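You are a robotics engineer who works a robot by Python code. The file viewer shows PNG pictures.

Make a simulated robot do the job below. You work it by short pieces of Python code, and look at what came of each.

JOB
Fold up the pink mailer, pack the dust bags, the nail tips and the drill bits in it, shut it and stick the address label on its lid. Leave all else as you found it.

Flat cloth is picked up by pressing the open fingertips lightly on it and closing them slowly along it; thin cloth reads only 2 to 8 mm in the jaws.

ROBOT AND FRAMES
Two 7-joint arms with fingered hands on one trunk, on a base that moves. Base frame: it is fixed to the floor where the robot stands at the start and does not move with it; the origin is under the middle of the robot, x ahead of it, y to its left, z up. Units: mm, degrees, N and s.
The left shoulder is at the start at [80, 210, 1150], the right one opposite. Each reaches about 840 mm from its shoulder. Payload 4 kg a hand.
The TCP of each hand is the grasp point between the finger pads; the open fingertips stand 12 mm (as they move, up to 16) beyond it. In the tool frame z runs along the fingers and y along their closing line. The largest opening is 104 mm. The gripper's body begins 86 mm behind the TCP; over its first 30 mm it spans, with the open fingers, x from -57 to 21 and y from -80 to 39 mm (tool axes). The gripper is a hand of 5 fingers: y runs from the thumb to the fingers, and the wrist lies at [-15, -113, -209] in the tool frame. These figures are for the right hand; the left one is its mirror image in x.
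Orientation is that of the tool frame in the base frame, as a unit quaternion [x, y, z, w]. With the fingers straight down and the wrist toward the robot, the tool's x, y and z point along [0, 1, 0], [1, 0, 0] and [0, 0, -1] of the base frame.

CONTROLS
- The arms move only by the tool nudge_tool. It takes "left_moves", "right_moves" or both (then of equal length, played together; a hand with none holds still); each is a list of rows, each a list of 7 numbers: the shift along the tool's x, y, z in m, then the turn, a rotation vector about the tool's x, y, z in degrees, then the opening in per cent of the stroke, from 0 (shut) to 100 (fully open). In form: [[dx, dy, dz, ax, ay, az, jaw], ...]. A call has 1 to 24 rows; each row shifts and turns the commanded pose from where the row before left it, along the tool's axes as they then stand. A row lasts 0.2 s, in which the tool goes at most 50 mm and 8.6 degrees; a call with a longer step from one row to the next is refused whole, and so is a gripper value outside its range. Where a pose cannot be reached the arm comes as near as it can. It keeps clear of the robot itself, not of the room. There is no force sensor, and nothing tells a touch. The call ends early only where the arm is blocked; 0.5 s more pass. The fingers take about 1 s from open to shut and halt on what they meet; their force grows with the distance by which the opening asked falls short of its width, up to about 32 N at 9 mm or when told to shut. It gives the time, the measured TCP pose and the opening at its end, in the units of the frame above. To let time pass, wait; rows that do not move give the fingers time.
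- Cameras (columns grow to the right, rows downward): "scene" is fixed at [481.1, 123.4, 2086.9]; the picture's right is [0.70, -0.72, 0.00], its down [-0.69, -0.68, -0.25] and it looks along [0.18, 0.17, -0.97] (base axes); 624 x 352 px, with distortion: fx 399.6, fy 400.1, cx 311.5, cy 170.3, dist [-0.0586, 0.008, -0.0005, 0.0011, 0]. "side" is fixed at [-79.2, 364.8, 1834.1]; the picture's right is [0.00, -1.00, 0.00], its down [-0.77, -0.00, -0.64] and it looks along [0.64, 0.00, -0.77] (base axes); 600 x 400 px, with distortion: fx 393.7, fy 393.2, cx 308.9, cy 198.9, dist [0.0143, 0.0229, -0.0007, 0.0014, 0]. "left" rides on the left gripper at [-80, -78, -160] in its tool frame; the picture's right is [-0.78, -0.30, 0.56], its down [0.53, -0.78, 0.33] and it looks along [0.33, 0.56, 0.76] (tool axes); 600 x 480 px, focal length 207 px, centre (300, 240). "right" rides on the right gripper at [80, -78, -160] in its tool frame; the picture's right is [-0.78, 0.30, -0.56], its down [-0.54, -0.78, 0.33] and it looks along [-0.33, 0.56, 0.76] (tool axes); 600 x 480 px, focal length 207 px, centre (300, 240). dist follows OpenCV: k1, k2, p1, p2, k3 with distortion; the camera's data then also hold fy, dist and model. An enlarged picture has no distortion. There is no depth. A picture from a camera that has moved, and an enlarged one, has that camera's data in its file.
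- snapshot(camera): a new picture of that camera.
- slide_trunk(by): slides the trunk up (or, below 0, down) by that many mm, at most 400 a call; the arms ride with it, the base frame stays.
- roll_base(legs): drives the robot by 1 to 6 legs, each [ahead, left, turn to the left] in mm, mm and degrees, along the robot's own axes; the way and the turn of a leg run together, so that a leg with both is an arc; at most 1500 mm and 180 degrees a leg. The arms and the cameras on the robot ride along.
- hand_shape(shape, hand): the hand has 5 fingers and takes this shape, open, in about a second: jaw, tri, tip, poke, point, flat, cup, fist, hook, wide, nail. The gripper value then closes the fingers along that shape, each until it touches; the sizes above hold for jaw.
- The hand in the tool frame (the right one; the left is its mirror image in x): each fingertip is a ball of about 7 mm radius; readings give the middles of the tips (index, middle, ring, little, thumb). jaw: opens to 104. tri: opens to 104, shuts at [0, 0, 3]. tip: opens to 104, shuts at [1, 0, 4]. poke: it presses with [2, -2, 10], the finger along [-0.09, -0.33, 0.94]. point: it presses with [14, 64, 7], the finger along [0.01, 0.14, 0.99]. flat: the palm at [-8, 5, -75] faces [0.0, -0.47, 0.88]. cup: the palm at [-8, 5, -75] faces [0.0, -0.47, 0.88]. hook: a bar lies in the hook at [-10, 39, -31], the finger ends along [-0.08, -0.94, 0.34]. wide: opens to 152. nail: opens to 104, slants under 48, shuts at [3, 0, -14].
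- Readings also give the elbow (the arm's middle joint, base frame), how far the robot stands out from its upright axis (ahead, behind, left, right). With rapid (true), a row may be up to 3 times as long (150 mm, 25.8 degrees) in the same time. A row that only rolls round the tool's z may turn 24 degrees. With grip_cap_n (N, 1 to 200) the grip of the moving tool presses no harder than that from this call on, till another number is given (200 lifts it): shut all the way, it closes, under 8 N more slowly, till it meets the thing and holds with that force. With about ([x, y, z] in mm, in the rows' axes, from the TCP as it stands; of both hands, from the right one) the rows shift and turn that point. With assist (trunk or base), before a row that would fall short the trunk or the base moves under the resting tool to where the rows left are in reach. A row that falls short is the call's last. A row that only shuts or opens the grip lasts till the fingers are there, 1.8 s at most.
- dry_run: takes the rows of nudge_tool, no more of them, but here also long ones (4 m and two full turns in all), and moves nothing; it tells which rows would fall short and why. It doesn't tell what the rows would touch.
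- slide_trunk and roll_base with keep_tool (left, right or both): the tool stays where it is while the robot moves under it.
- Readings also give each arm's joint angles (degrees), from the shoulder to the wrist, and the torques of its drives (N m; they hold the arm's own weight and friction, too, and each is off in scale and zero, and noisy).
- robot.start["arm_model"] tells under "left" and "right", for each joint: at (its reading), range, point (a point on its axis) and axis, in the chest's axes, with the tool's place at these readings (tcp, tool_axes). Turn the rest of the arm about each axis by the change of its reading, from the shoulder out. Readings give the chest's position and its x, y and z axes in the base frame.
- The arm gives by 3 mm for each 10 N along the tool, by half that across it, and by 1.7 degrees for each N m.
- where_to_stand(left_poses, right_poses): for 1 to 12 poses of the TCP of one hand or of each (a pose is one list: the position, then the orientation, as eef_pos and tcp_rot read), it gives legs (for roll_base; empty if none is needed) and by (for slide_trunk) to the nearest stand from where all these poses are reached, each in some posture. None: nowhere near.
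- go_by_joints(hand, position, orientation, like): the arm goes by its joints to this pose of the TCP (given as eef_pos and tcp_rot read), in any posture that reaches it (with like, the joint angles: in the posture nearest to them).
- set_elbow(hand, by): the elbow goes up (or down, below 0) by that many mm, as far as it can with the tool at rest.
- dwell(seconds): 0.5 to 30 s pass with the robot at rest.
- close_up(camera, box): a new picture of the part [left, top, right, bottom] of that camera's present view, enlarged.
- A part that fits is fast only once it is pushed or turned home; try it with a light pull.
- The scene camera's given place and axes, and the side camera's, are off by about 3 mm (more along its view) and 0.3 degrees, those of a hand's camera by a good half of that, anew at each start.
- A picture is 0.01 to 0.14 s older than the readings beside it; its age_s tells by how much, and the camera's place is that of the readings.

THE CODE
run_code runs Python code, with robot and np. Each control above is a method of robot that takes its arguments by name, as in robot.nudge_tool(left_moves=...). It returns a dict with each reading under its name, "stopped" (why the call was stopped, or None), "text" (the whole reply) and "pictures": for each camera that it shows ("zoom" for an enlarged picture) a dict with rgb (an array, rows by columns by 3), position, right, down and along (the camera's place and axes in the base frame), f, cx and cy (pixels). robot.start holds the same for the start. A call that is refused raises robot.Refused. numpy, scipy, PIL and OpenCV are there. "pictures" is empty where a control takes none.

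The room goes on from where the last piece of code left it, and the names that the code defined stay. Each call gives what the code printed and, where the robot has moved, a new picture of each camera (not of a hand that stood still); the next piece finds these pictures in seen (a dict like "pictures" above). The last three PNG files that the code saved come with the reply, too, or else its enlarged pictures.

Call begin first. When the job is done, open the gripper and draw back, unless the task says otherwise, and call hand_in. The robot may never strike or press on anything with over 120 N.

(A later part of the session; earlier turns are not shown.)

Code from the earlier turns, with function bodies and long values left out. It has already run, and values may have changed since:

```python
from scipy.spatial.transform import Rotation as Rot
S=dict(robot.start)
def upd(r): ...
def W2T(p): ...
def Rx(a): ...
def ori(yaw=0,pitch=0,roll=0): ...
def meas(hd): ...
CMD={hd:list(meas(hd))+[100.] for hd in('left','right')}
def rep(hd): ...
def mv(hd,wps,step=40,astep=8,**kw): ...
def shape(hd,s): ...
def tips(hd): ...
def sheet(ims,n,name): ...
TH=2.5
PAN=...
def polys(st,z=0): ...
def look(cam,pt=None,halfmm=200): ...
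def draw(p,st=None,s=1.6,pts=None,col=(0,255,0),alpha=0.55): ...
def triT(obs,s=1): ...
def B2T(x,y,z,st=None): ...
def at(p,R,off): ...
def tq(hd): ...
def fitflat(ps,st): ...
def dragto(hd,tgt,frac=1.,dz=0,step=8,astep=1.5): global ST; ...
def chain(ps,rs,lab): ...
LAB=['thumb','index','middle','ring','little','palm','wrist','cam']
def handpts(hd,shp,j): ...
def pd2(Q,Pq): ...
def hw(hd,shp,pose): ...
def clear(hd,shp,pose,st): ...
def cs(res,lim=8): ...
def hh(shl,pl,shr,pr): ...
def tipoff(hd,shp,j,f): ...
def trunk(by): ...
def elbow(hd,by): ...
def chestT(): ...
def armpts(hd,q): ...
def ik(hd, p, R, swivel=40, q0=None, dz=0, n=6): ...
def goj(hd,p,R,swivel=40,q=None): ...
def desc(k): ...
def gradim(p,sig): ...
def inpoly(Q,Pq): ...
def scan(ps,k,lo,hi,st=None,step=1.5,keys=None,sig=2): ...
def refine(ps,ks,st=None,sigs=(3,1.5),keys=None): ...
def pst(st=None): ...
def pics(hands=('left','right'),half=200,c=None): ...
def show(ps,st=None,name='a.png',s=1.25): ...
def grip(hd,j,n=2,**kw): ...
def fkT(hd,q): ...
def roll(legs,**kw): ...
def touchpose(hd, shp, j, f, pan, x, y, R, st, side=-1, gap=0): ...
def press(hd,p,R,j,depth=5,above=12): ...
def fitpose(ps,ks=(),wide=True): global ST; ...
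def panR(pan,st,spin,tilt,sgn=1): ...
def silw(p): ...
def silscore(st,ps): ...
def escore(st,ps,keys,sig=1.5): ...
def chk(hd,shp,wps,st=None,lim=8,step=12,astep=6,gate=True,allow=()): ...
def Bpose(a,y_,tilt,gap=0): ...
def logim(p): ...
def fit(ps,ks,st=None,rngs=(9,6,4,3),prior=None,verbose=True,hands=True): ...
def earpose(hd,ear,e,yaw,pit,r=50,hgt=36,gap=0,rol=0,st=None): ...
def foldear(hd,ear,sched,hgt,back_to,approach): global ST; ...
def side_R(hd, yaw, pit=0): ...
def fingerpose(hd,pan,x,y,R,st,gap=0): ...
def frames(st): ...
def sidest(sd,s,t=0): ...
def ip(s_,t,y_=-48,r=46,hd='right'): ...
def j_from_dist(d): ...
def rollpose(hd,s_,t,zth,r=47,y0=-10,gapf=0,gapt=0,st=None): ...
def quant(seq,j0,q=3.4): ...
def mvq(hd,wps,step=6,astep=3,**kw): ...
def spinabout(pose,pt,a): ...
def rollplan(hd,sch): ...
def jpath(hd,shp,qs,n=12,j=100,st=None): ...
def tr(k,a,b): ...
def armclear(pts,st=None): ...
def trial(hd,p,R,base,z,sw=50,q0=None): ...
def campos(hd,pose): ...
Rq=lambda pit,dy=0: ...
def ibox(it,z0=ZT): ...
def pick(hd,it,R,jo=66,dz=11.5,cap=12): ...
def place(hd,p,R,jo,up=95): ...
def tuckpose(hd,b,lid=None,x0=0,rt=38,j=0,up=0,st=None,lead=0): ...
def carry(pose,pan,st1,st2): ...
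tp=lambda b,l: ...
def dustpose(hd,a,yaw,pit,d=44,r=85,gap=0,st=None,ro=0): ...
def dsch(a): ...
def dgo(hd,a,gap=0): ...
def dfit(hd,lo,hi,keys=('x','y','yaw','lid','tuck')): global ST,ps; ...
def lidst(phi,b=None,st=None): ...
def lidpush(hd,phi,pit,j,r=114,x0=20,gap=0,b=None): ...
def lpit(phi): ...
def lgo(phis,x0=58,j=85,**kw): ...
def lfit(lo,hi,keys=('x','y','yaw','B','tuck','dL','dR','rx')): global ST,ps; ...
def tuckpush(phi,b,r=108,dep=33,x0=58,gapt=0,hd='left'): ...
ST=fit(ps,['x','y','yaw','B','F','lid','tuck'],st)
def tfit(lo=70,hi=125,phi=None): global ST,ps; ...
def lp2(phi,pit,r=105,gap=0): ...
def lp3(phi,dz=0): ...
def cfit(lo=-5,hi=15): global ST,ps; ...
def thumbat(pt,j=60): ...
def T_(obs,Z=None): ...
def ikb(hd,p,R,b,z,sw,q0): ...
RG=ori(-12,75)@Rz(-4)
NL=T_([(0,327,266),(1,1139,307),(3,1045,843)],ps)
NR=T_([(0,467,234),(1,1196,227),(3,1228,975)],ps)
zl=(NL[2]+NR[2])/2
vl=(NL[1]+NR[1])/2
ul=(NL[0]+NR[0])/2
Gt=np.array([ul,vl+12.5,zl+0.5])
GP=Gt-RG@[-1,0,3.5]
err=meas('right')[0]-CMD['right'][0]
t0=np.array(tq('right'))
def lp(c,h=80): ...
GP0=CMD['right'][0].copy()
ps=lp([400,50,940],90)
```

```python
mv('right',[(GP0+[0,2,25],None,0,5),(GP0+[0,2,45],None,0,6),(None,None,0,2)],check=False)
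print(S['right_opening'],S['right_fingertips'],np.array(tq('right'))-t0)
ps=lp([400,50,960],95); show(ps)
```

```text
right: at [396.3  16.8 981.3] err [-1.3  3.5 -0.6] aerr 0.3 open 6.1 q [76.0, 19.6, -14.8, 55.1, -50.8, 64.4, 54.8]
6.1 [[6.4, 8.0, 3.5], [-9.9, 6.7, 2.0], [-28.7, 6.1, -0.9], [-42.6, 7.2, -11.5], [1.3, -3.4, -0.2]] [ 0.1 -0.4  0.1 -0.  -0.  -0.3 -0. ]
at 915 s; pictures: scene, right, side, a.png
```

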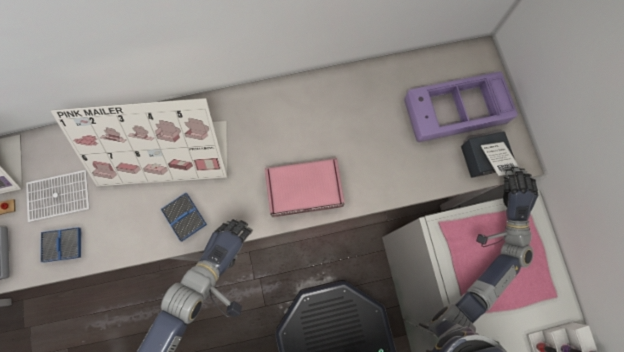

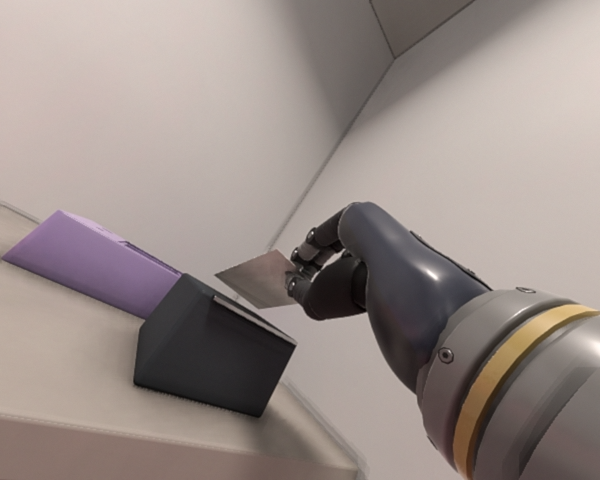

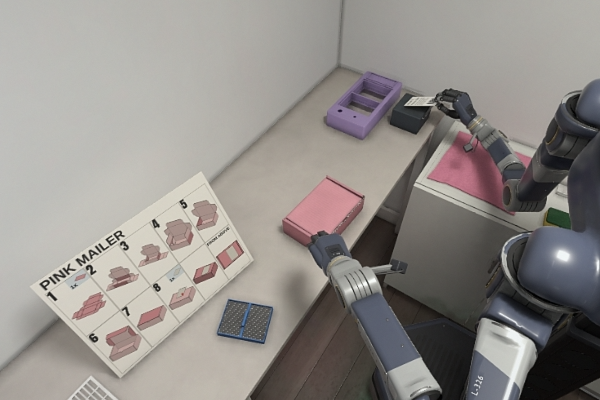

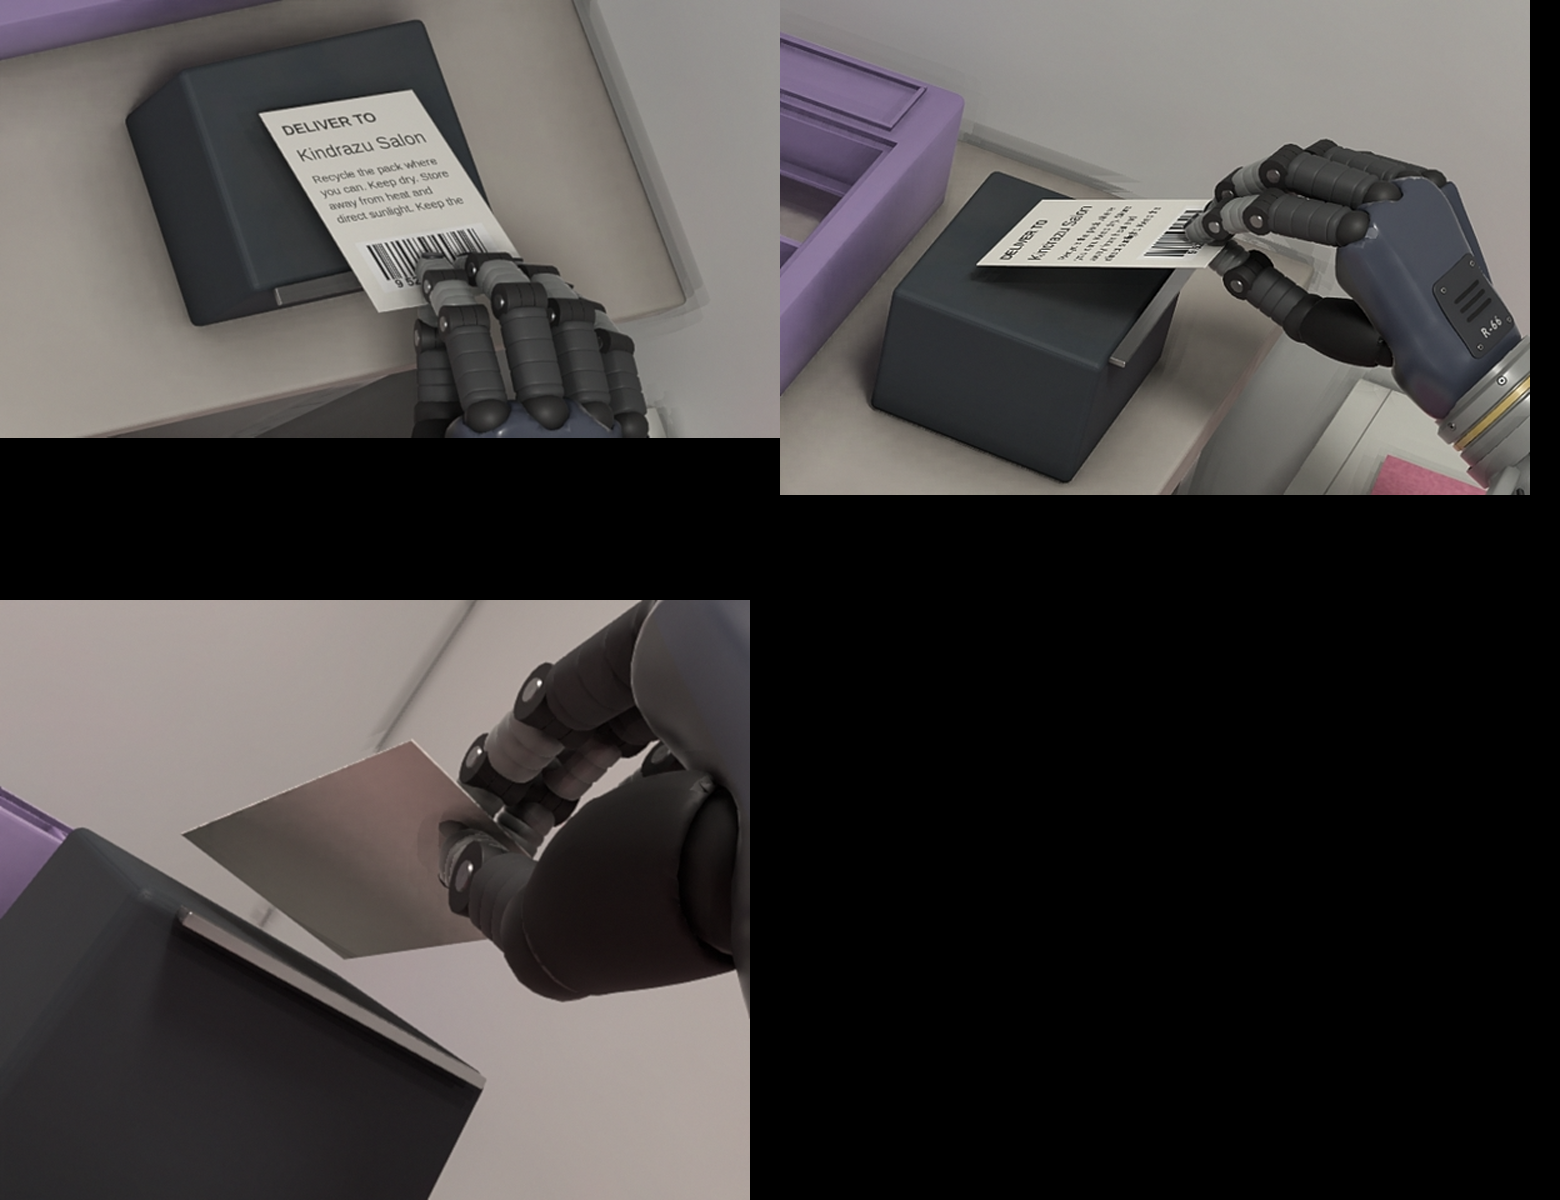

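```python
A=[T_([(0,259,112),(1,976,265),(2,182,835)],ps),T_([(0,412,90),(1,1034,200),(2,346,960)],ps),T_([(0,378,312),(1,1208,267),(2,412,740)],ps)]
pm,Rm=meas('right')[:2]; print('tool',[(Rm.T@(a-pm)).round(1) for a in A])
mv('right',[(GP0+[0,2,75],None,0,6),(None,None,0,2)],check=False)
print(S['right_opening'],S['right_fingertips'])
ps=lp([400,50,990],95); show(ps)
```

```text
[362.9 114.3 947.9] [0.3 0.5 0.6]
[438.8 112.6 940.2] [1.6 2.7 1.8]
[362.3   7.5 990.7] [0.7 0.7 0. ]
tool [array([53.5, -5.1, 94. ]), array([-20.6, -13.9, 109.8]), array([ 30.8,   6.9, -18.2])]
 right: at [ 398.8   15.6 1012.9] err [1.3 2.3 1. ] aerr 0.5 open 5.4 q [77.2, 18.7, -15.5, 62.0, -53.5, 61.1, 60.4]
5.4 [[6.4, 8.0, 3.5], [-9.5, 7.9, 2.4], [-27.1, 5.5, 0.1], [-42.6, 7.2, -11.5], [0.9, -2.7, 1.6]]
at 917 s; pictures: scene, right, side, a.png
```

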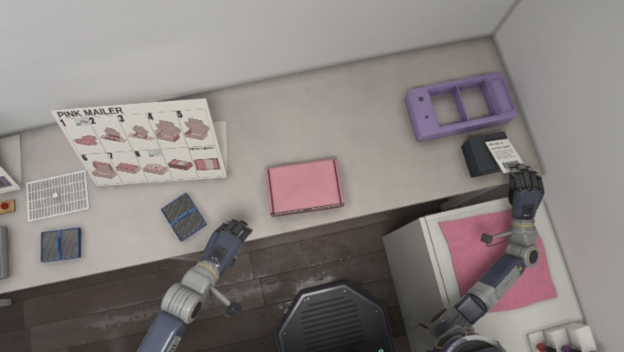

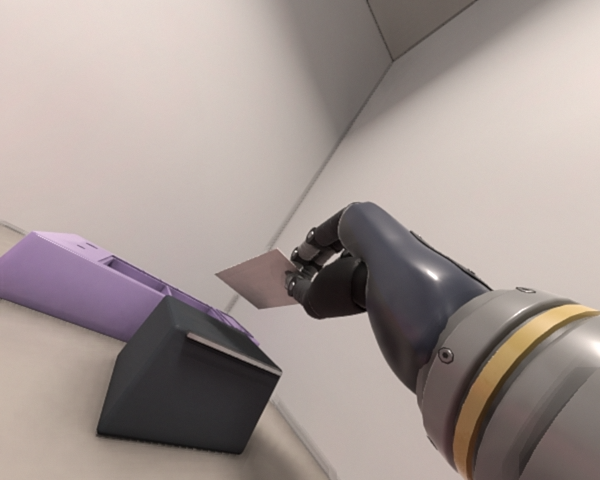

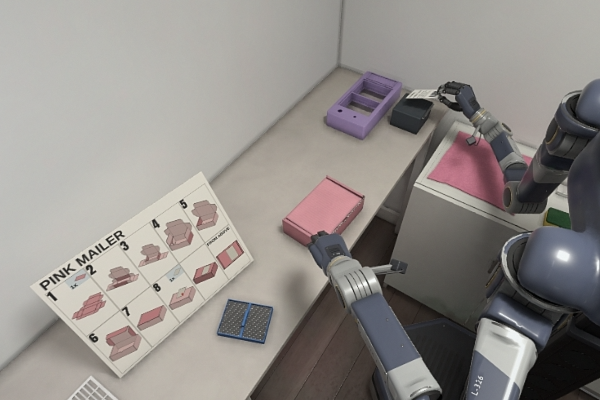

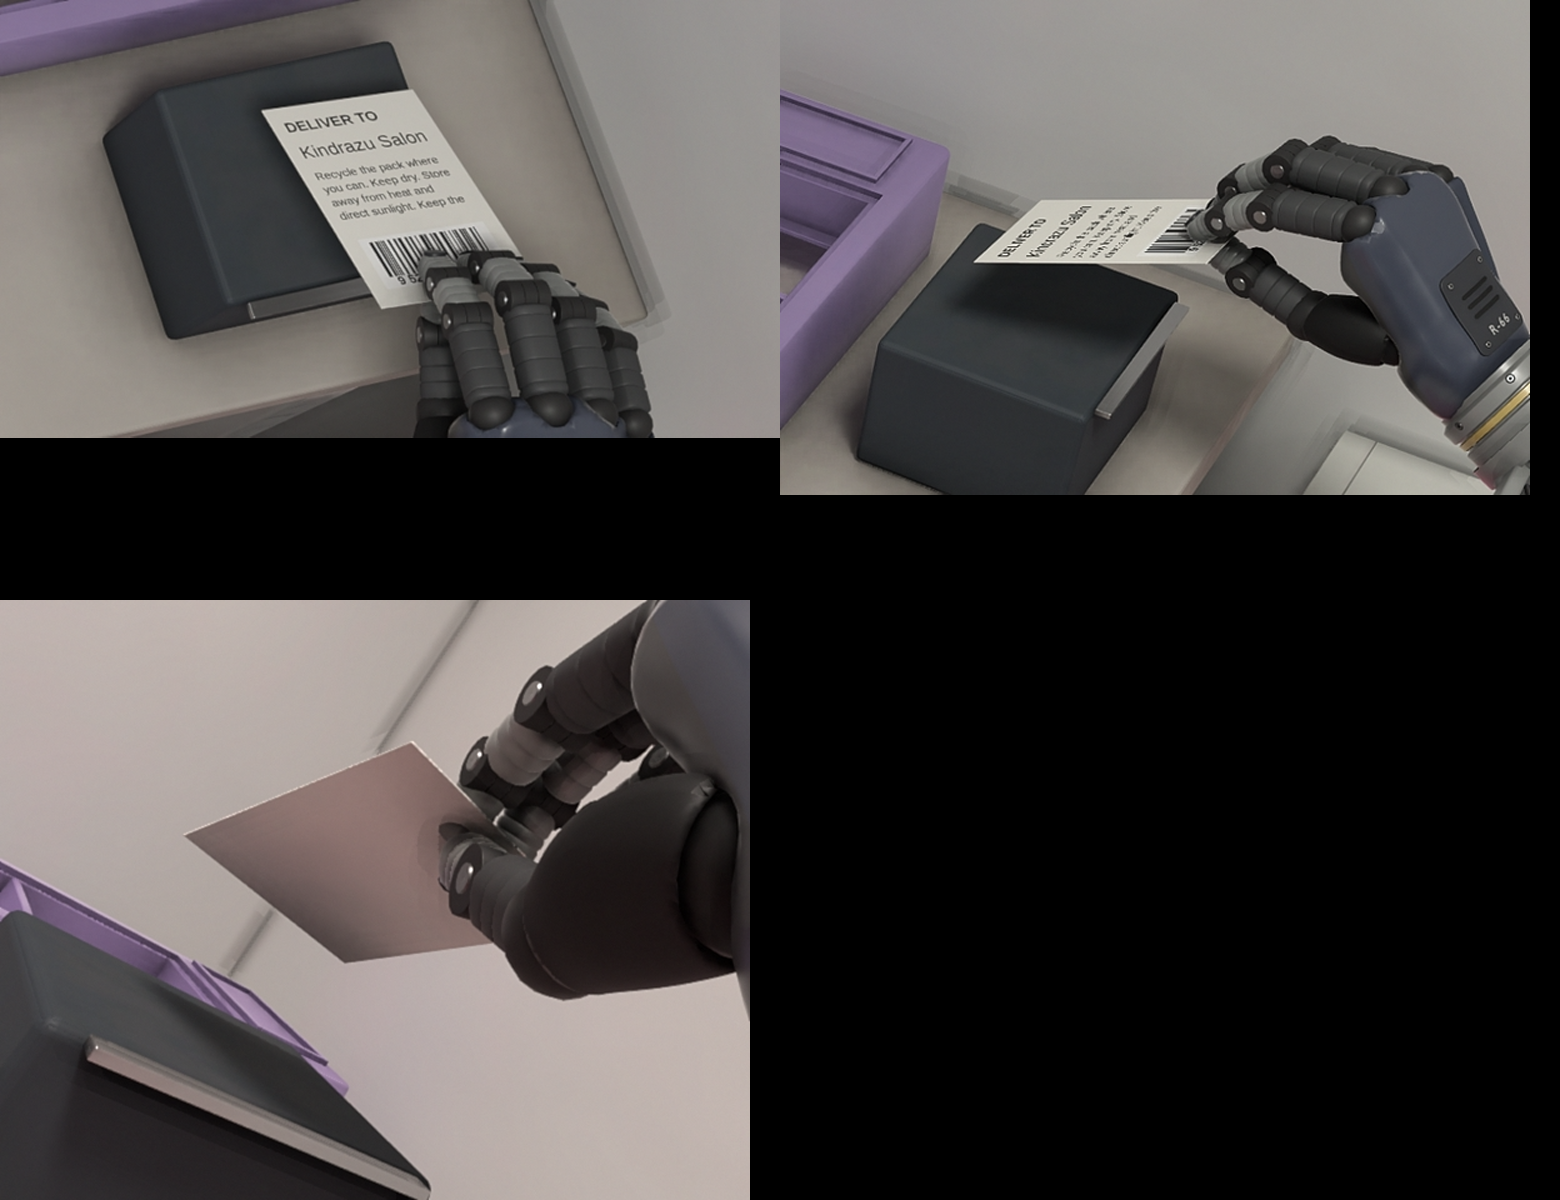

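```python
A=[T_([(0,262,109),(1,974,262),(2,185,835)],ps),T_([(0,414,89),(1,1031,200),(2,346,963)],ps),T_([(0,381,308),(1,1211,264),(2,414,741)],ps)]
pm,Rm=meas('right')[:2]; At=np.array([Rm.T@(a-pm) for a in A]); print(At.round(1))
LW,LL=76.,114.
def labframe(At):
    M=np.array([[-LW/2,LL/2,0],[LW/2,LL/2,0],[-LW/2,-LL/2,0]]); r,_=Rot.align_vectors(At-At.mean(0),M-M.mean(0)); Rl=r.as_matrix(); return Rl,At.mean(0)-Rl@M.mean(0)
RL,pL=labframe(At); print(RL.round(3),pL.round(1),'TCP in label',(RL.T@-pL).round(1))
LC=np.array([[-LW/2,LL/2,0],[LW/2,LL/2,0],[LW/2,-LL/2,0],[-LW/2,-LL/2,0]])
print([ (k,np.round(v[3],1).tolist()) for k,v in PAN.items() if k=='lid'], TH)
def lidframe(st=None):
    Q=polys(st or ST)['lid']; ex=Q[1]-Q[0]; ex/=np.linalg.norm(ex); ey=Q[0]-Q[3]; ey-=ex*(ex@ey); ey/=np.linalg.norm(ey); ez=np.cross(ex,ey)
    return np.c_[ex,ey,ez],Q.mean(0)+ez*TH/2
def labpose(al,up=0,x=20,y=0):
    Rd,c=lidframe(); Rlab=Rd@Rx(-al); far=c+Rd@[x,y+LL/2,up]; cl=far-Rlab@[0,LL/2,0]
    R=Rlab@RL.T; return cl-R@pL,R
print(lidframe())
for al in (14,17,20):
    p,R=labpose(al); print(al,p.round(1),'wrist',(p+R@[-15,-113,-209]).round(),cs(clear('right','jaw',[p,R,0],ST),30))
p,R=labpose(17)
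Rd,c=lidframe(); Pl=c+Rd@[20,47,3]
for b in [(-260,-470),(-300,-470),(-300,-440),(-340,-470)]:
    for z in (1280,1230):
        ikb('right',p,R,b,z,25,[45,15,-82,75,72,58,-63])
        ikb('left',Pl+[0,0,10],ori(-55,20),b,z,60,S['left_joint angles'])
```

```text
[363.9 114.7 978.8] [0.4 0.5 0.4]
[439.8 113.1 970. ] [2.  2.9 1.5]
[ 363.1    7.6 1020.7] [1.2 1.1 0.1]
[[ 55.6  -5.   95.3]
 [-18.3 -15.  111.6]
 [ 32.9   5.8 -17. ]]
[[-1.   0.2 -0.1]
 [-0.1 -0.1  1. ]
 [ 0.2  1.   0.1]] [ 7.2 -4.6 47.2] TCP in label [ -2.8 -47.9  -0.2]
[('lid', [[-97.4, 133.5], [97.4, 133.5], [97.4, 267.9], [-97.4, 267.9]])] 2.5
(array([[ 1. ,  0.1, -0. ],
       [-0.1,  1. , -0. ],
       [ 0. ,  0. ,  1. ]]), array([-181.4,  115.8,  924. ]))
14 [-167.8   68.8  947.3] wrist [-195. -149.  855.] F:-5(thumb-) lid:3(thumb-) tuck:3(thumb-)
17 [-167.7   70.   952.6] wrist [-196. -152.  872.] F:2(thumb-) lid:9(thumb-) tuck:9(thumb-)
20 [-167.5   71.5  957.9] wrist [-196. -155.  889.] F:9(thumb-) lid:15(thumb-) tuck:16(thumb-)
right (-260, -470) 1280 [ 33.  14. -85.  61.  63.  77. -59.] 0.0 25 [   6. -343.  988.] 
left (-260, -470) 1280 [  7.  59. -71.  51.  80. -30. -30.] 0.0 60 [-520. -146. 1120.] 
right (-260, -470) 1230 [ 45.  15. -96.  74.  66.  71. -67.] 0.0 25 [  22. -348.  941.] 
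left (-260, -470) 1230 [  9.  63. -70.  57.  75. -35. -22.] 0.0 60 [-529. -137. 1086.] 
right (-300, -470) 1280 [  55.   13. -100.   65.   58.   72.  -55.] 0.0 25 [ -18. -365.  989.] 
left (-300, -470) 1280 [ -0.  60. -70.  46.  78. -28. -27.] 0.0 60 [-527. -137. 1125.] 
right (-300, -470) 1230 [-89.  -5.  59.  77.  45.  58. -55.] 0.1 8 [ -51. -409.  932.] 
left (-300, -470) 1230 [  2.  64. -69.  52.  72. -33. -18.] 0.0 60 [-537. -129. 1092.] 
right (-300, -440) 1280 [-101.  -12.   58.   69.   55.   73.  -55.] 0.1 20 [ -16. -363.  988.] 
left (-300, -440) 1280 [  4.  58. -73.  56.  66. -28. -14.] 0.0 60 [-547. -116. 1115.] 
right (-300, -440) 1230 [-64.  -9.  31.  81.  47.  61. -58.] 0.1 8 [ -35. -398.  936.] 
left (-300, -440) 1230 [  5.  61. -72.  61.  63. -34.  -8.] 0.0 60 [-554. -107. 1082.] 
right (-340, -470) 1280 [  74.   14. -110.   67.   52.   68.  -49.] 0.0 25 [ -50. -387.  990.] 
left (-340, -470) 1280 [ -8.  62. -68.  39.  78. -26. -26.] 0.0 60 [-531. -133. 1133.] 
right (-340, -470) 1230 [  83.   16. -118.   79.   56.   61.  -56.] 0.0 25 [ -36. -397.  944.] 
left (-340, -470) 1230 [ -6.  65. -67.  45.  71. -32. -17.] 0.0 60 [-541. -124. 1099.]
at 917 s; pictures: none, as the robot has not moved
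```

```python
p,R=labpose(20,up=70)
wp=[([330,0,1035],None,0),([150,30,1035],R,0)]
chk('right','jaw',wp); mv('right',wp,step=20,astep=4,check=False); print(S['right_opening'],W2T(S['right_elbow']).round())
mv('left',[([-330,40,1060],None,None)])
roll([[-20,90,0]])
print(S['right_opening'],meas('right')[0].round(),meas('left')[0].round())
wp=[(p,R,0),(labpose(20,up=45)[0],R,0)]
chk('right','jaw',wp); mv('right',wp,step=20,astep=4,check=False); print(S['right_opening'],W2T(S['right_elbow']).round())
def labpts():
    pm,Rm=meas('right')[:2]; return (LC@RL.T+pL)@Rm.T+pm
c=B2T(20,0,950)
ps=[look('scene',c,120),look('side',c,120),look('left',c,130),look('right',c,120)]
sheet([draw(q,ST,1.25,labpts()) for q in ps],2,'a.png')
```

```text
right path clear: 
 right: at [ 150.1   33.  1034.9] err [ 0.1  3.  -0.1] aerr 0.3 open 4.5 q [72.1, -19.9, -29.1, 96.7, -50.3, 48.7, 34.6]
4.5 [ -82. -416. 1004.]
 left: at [-330.1   42.4 1060.2] err [-0.1  2.4  0.2] aerr 0.4 open 61.9 q [66.3, 85.8, -97.7, 111.7, 75.4, -32.9, 10.0]
base [-270.5 -470.8    0. ] 0.5
1.4 [  61.   13. 1035.] [-420.   22. 1059.]
right path clear: 
 right: at [-168.9   70.  1003.9] err [-1.2  0.4  1.1] aerr 0.2 open 2.0 q [85.9, -42.1, -58.9, 79.8, -44.2, 54.2, -7.1]
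2.0 [-269. -420. 1068.]
at 927 s; pictures: scene, right, left, side, a.png
```

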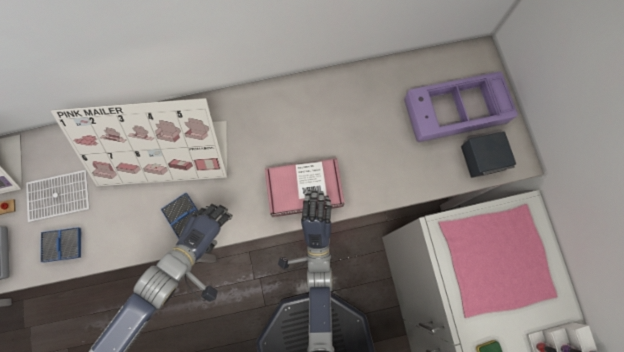

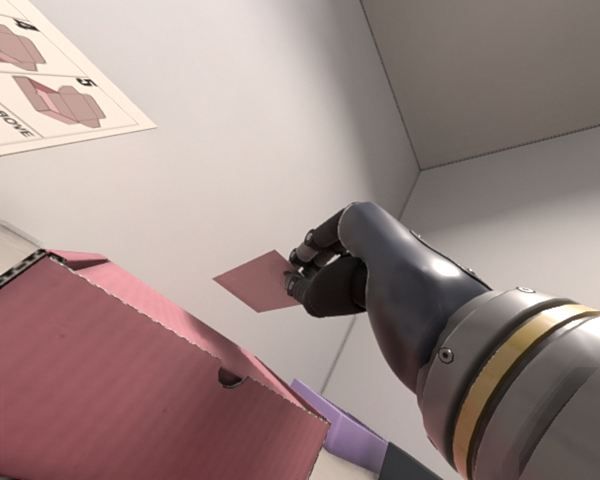

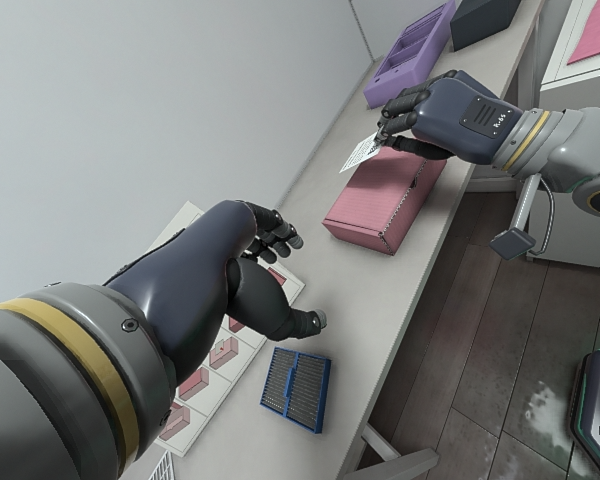

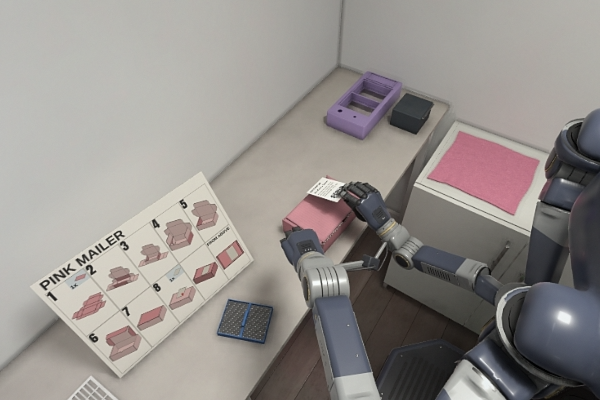

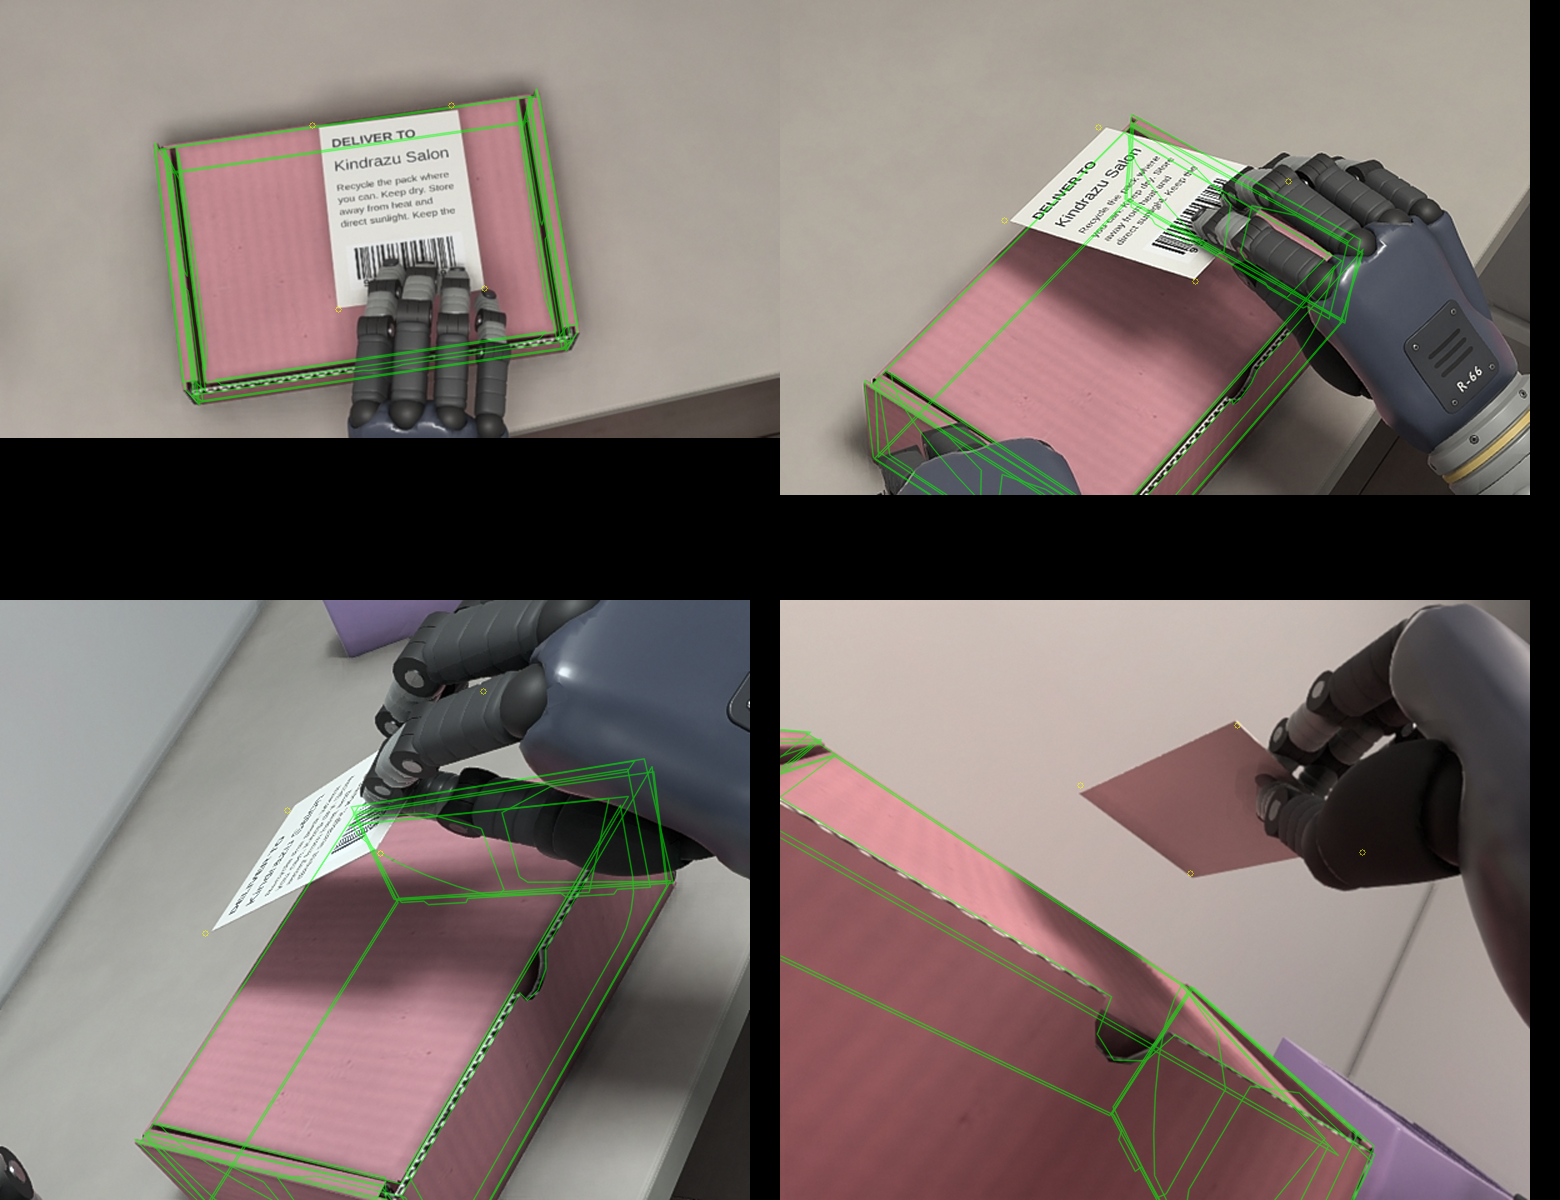

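```python
upd(robot.set_elbow(hand='right',by=-70)); rep('right'); print(W2T(S['right_elbow']).round(),S['right_fingertips'])
shape('left','poke'); upd(robot.dwell(seconds=0.6)); print(S['left_fingertips'])
RLF=ori(-58,20); tipL=np.array([-1.5,4,3.8])
Rd,c=lidframe()
def lpose(x,y,up): # index tip's lowest point above the lid
    return c+Rd@[x,y,up+7]-RLF@tipL
wp=[(lpose(-90,50,100),RLF,None),(lpose(-50,50,70),RLF,None)]
chk('left','poke',wp); mv('left',wp,step=30); print(tips('left')[0].round(1),W2T(S['left_elbow']).round())
cc=B2T(20,0,960)
ps=[look('scene',cc,100),look('side',cc,100),look('left',cc,100),look('right',cc+[0,0,20],80)]
sheet([draw(q,None,1.25,labpts()) for q in ps],2,'a.png')
```

```text
right: at [-169.2   70.5 1004.1] err [-1.5  0.9  1.3] aerr 0.3 open 2.4 q [66.8, -20.4, -71.4, 79.9, 3.9, 45.6, -36.4]
[-156. -450. 1001.] [[5.9, 7.3, 4.1], [-10.5, 6.6, 2.4], [-27.0, 5.5, 0.5], [-41.9, 5.1, -12.0], [0.9, -2.7, 1.6]]
left poke [[-2.0, 6.8, 4.4], [9.4, -3.6, -41.9], [25.1, -7.9, -51.1], [38.3, -7.7, -57.0], [-10.5, 0.9, -38.6]]
[[-1.8, 0.2, 3.1], [9.0, -4.4, -47.0], [25.1, -7.6, -55.5], [37.3, -7.8, -60.7], [-6.6, -3.0, -41.5]]
left path clear: 
 left: at [-234.   164.3 1007.2] err [-1.  -0.3  1.9] aerr 0.2 open 0.1 q [21.2, 72.9, -87.7, 63.0, 99.8, -31.0, -32.0]
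[-232.   163.5 1004.3] [-605. -131. 1190.]
at 932 s; pictures: scene, left, side, a.png
```

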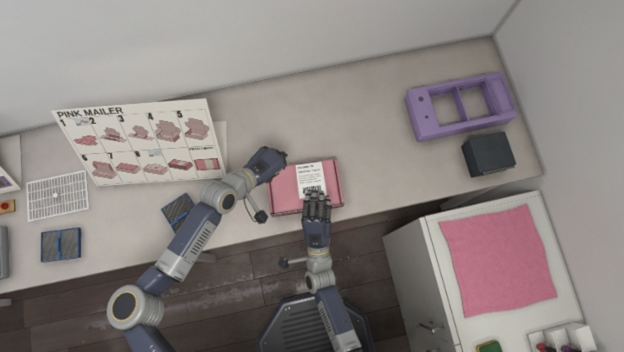

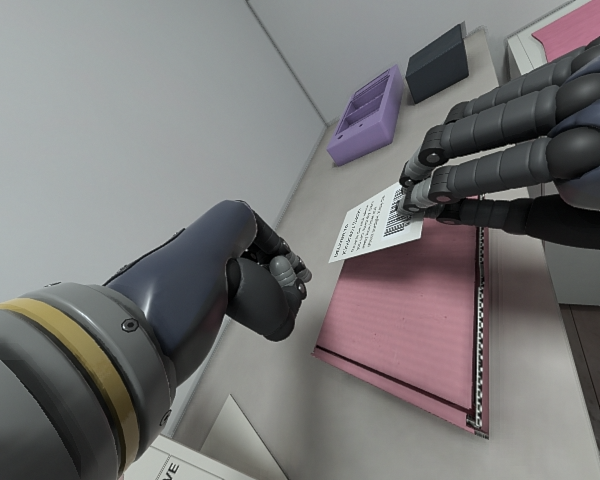

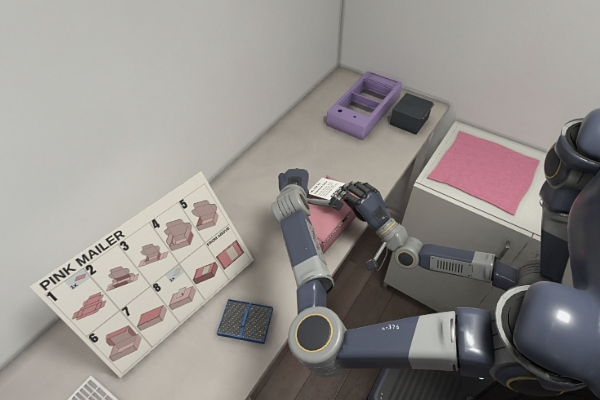

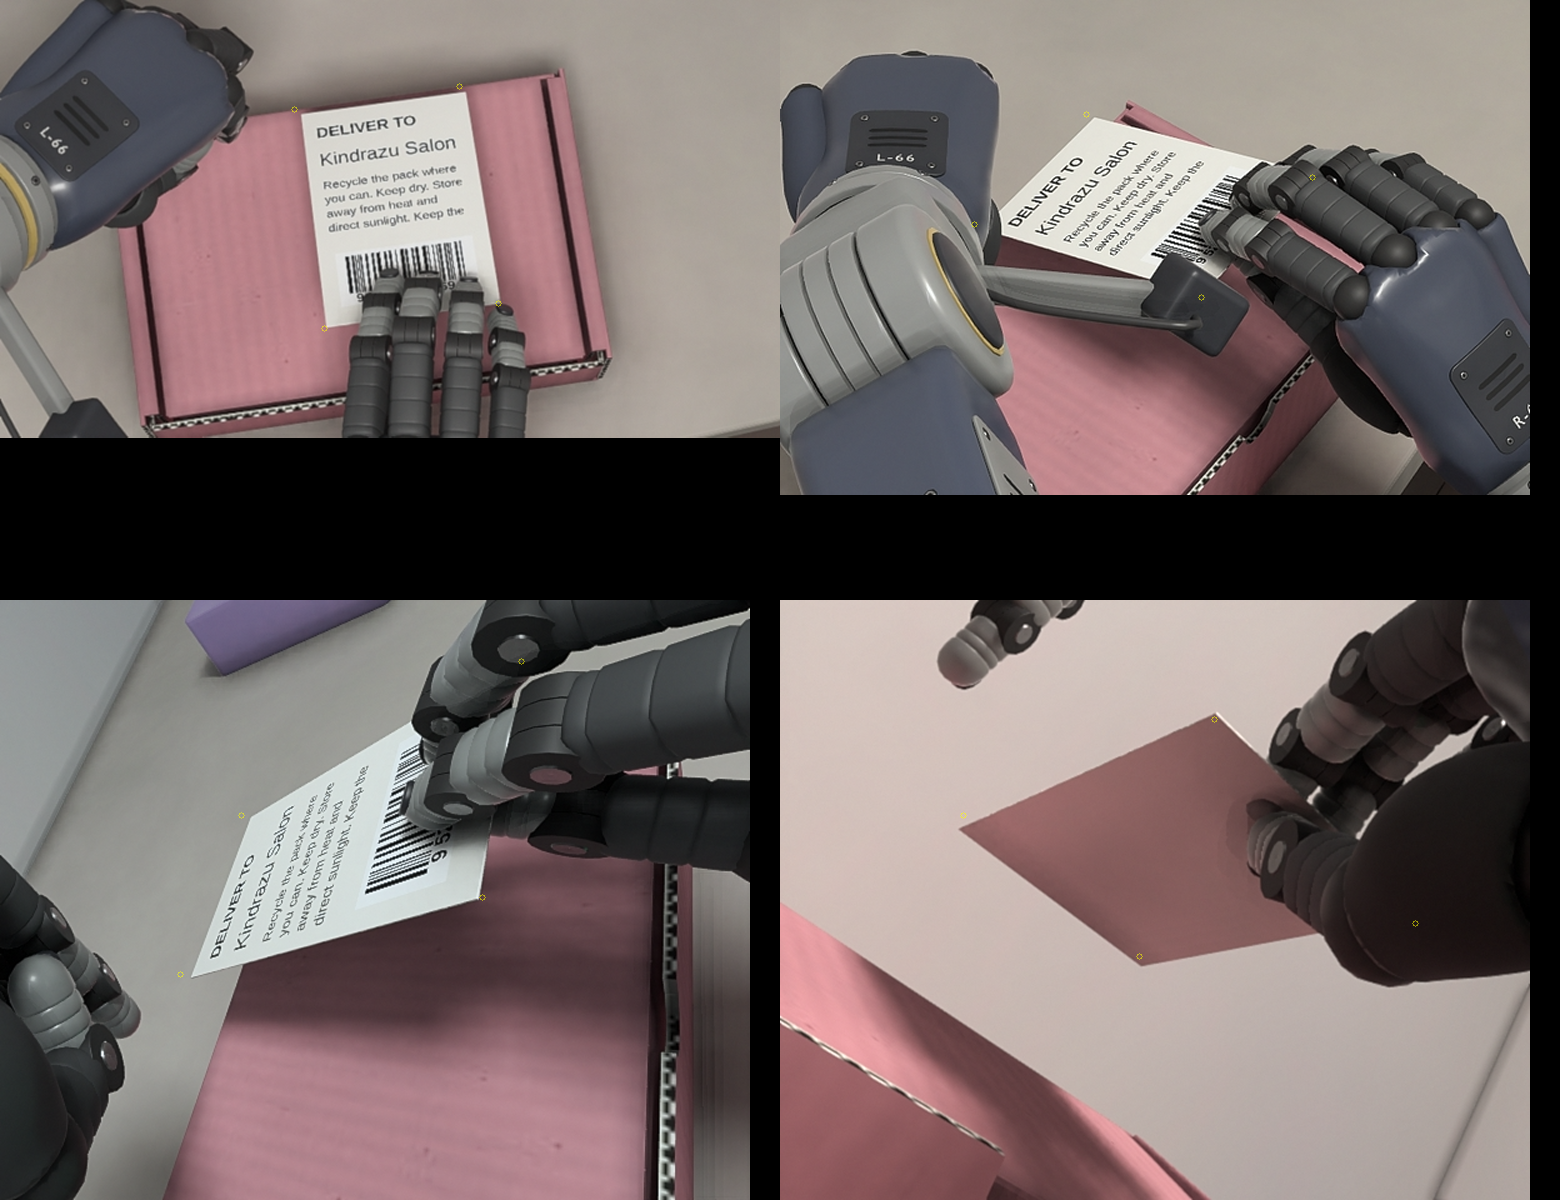

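```python
A=[T_([(0,302,114),(2,191,977),(3,959,829)],ps),T_([(0,466,92),(1,1093,117),(2,249,816),(3,1142,966)],ps),T_([(0,326,326),(2,478,899),(3,1217,712)],ps)]
print(np.linalg.norm(A[0]-A[1]),np.linalg.norm(A[0]-A[2]))
LW,LL=75.,112.5; LC=np.array([[-LW/2,LL/2,0],[LW/2,LL/2,0],[LW/2,-LL/2,0],[-LW/2,-LL/2,0]])
pm,Rm=meas('right')[:2]; At=np.array([Rm.T@(a-pm) for a in A]); print(At.round(1))
RL,pL=labframe(At); print('TCP in label',(RL.T@-pL).round(1))
p,R=labpose(20,up=8)
wp=[(labpose(20,up=30)[0],R,0),(p,R,0)]
chk('right','jaw',wp); mv('right',wp,step=10,astep=2,check=False); print(S['right_opening'],W2T(S['right_elbow']).round())
print('corners in lid frame',((labpts()-c)@Rd).round(1))
cc=B2T(20,0,940)
ps=[look('scene',cc,100),look('side',cc,100),look('left',cc,100),look('right',cc+[0,0,10],80)]
tgt=c+(LC+[20,0,0])@Rd.T
sheet([draw(q,None,1.25,np.vstack([labpts(),tgt])) for q in ps],2,'a.png')
```

```text
[-194.5  171.1  968.5] [1.2 0.8 0.7]
[-118.7  164.8  970.1] [1.  0.  0.9 0.4]
[-204.7   65.  1008.4] [1.1 1.  0.7]
76.04278570165677 113.83927291280848
[[ 54.3  -9.6  95. ]
 [-20.  -18.  109. ]
 [ 32.2   6.9 -15.4]]
TCP in label [ -2.9 -47.6  -1.6]
right path clear: 
 right: at [-169.1   72.5  966.5] err [-1.4  1.4  2.4] aerr 0.4 open 1.4 q [75.4, -16.5, -80.2, 67.6, 4.7, 57.0, -32.3]
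1.4 [-141. -431.  994.]
corners in lid frame [[-19.7  57.5  10.4]
 [ 55.3  57.9  10.2]
 [ 56.  -47.8  48.7]
 [-19.  -48.3  48.9]]
at 934 s; pictures: scene, right, side, a.png
```

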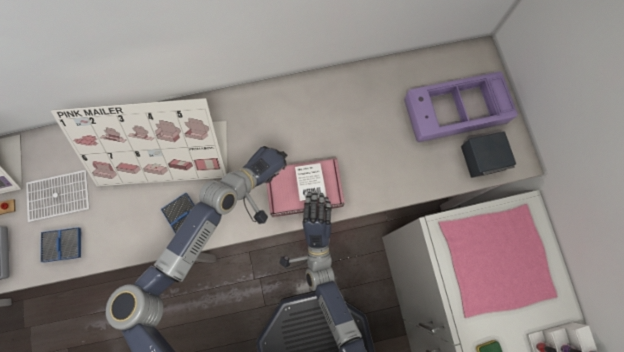

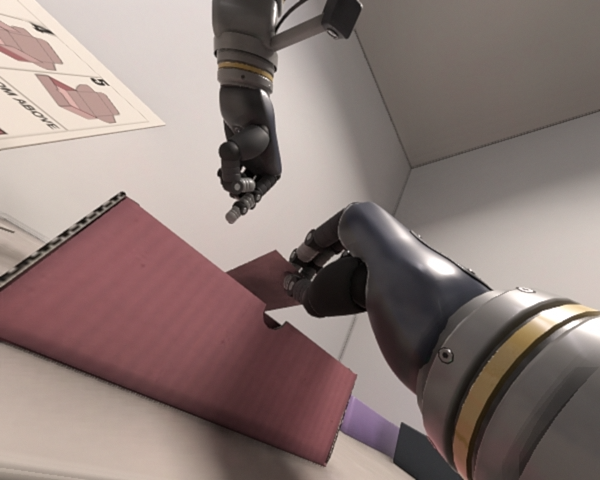

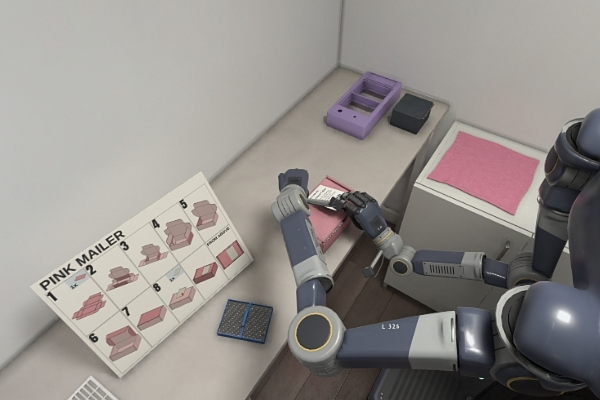

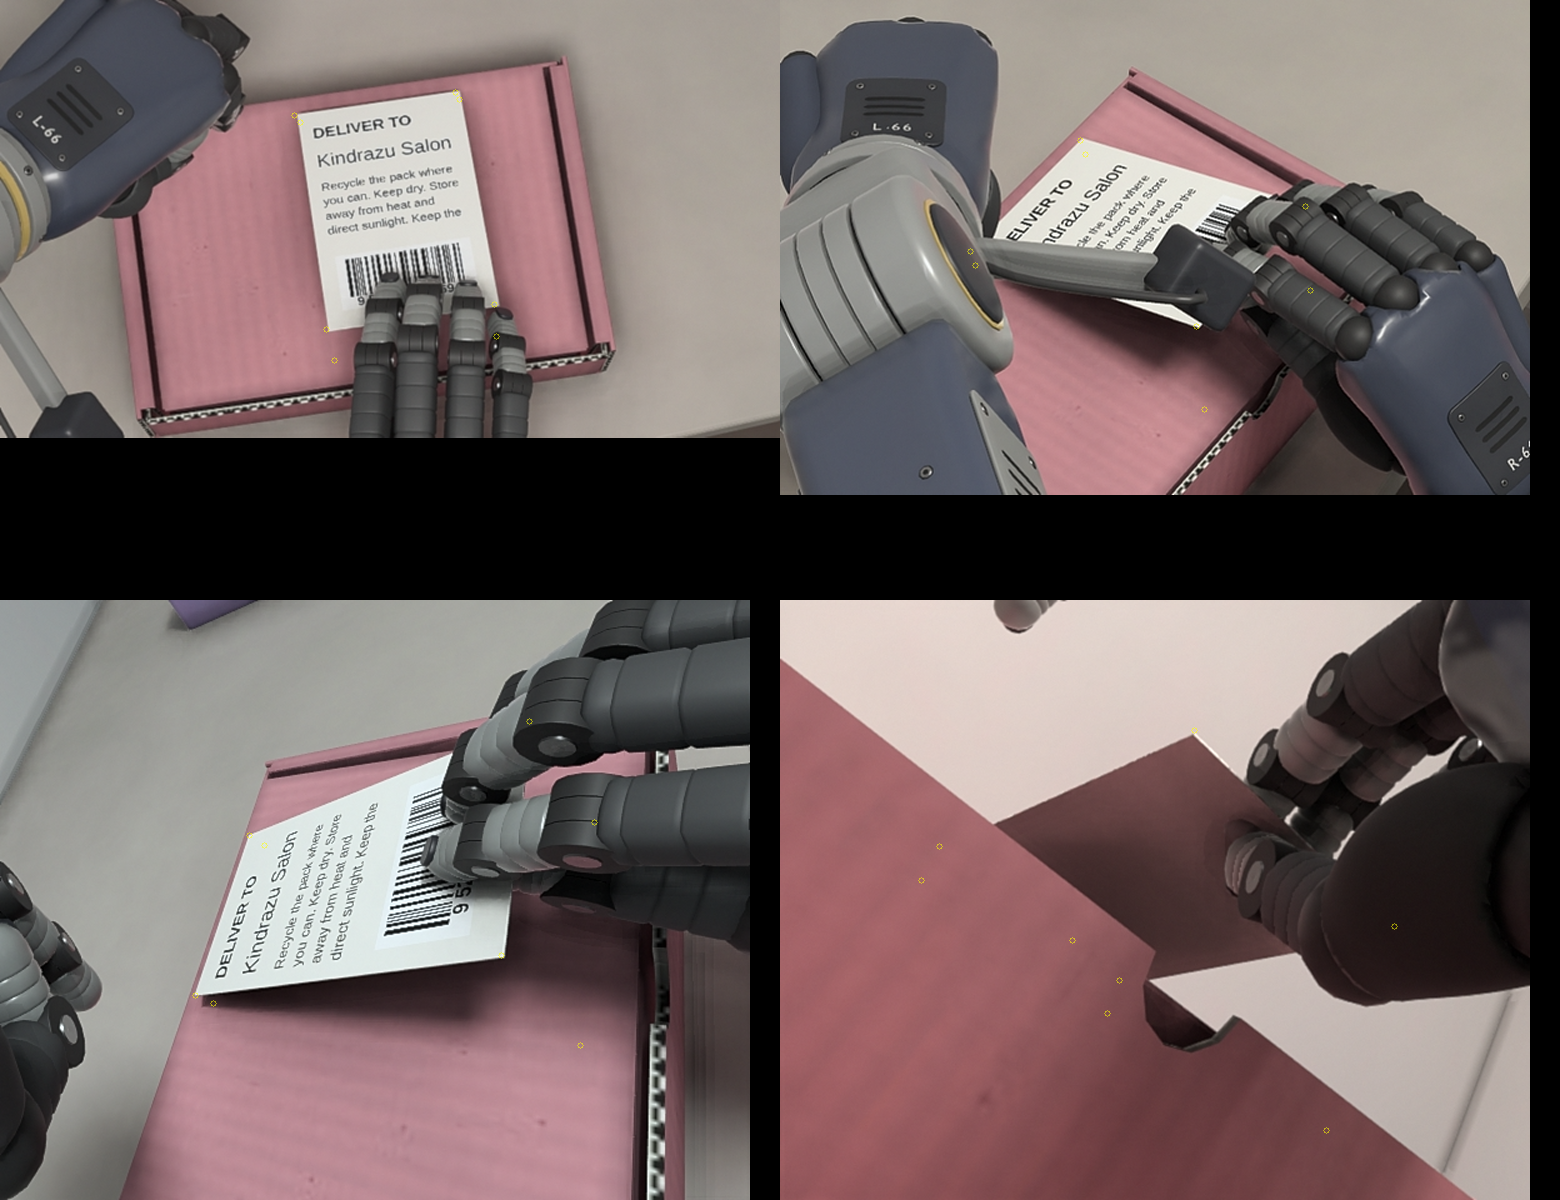

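```python
q_=(labpts()-c)@Rd; d=np.array([20,LL/2,-1.0])-q_[:2].mean(0); print(d)
mv('right',[(CMD['right'][0]+Rd@d,None,0,6),(None,None,0,1)],check=False)
print('corners in lid frame',((labpts()-c)@Rd).round(1))
tipL=np.array(S['left_fingertips'][0]); print(tipL)
wp=[(lpose(10,48,45),RLF,None),(lpose(20,48,16),RLF,None)]
chk('left','poke',wp)
def hh2():
    a,ra,la=hw('left','poke',meas('left')[:2]+(100,) if isinstance(meas('left'),tuple) else list(meas('left')[:2])+[100]); b,rb,lb=hw('right','jaw',[*meas('right')[:2],0])
    D=np.linalg.norm(a[:,None]-b[None],axis=2)-ra[:,None]-rb[None]; i,j=np.unravel_index(D.argmin(),D.shape); print('hands gap',D.min().round(),LAB[la[i]],LAB[lb[j]])
a,ra,la=hw('left','poke',[wp[-1][0]-[0,0,16],RLF,100]); b,rb,lb=hw('right','jaw',[*meas('right')[:2],20]); D=np.linalg.norm(a[:,None]-b[None],axis=2)-ra[:,None]-rb[None]; print('gap',D.min())
assert D.min()>15
mv('left',wp,step=15); print('left tip in lid frame',((tips('left')[0]-c)@Rd).round(1))
ps=[look('scene',cc,100),look('side',cc,100),look('left',cc,80),look('right',cc+[0,0,10],80)]
sheet([draw(q,None,1.25,np.vstack([labpts(),tgt])) for q in ps],2,'a.png')
```

```text
[  2.2  -1.4 -11.3]
 right: at [-166.9   72.   954.6] err [-1.3  2.   1.9] aerr 0.1 open 1.9 q [77.7, -15.9, -82.0, 64.8, 4.5, 59.0, -31.5]
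corners in lid frame [[-16.9  56.7  -1.7]
 [ 58.1  56.8  -1.8]
 [ 58.2 -48.8  36.9]
 [-16.8 -48.9  36.9]]
[-1.8  0.2  3.1]
left path clear: 
gap 33.84804590284055
 left: at [-160.5  162.7  953.6] err [-0.5  0.6  1.7] aerr 0.2 open 0.1 q [7.7, 67.9, -87.0, 51.6, 97.3, -24.7, -31.9]
left tip in lid frame [19.5 48.7 24.7]
at 939 s; pictures: scene, right, left, side, a.png
```

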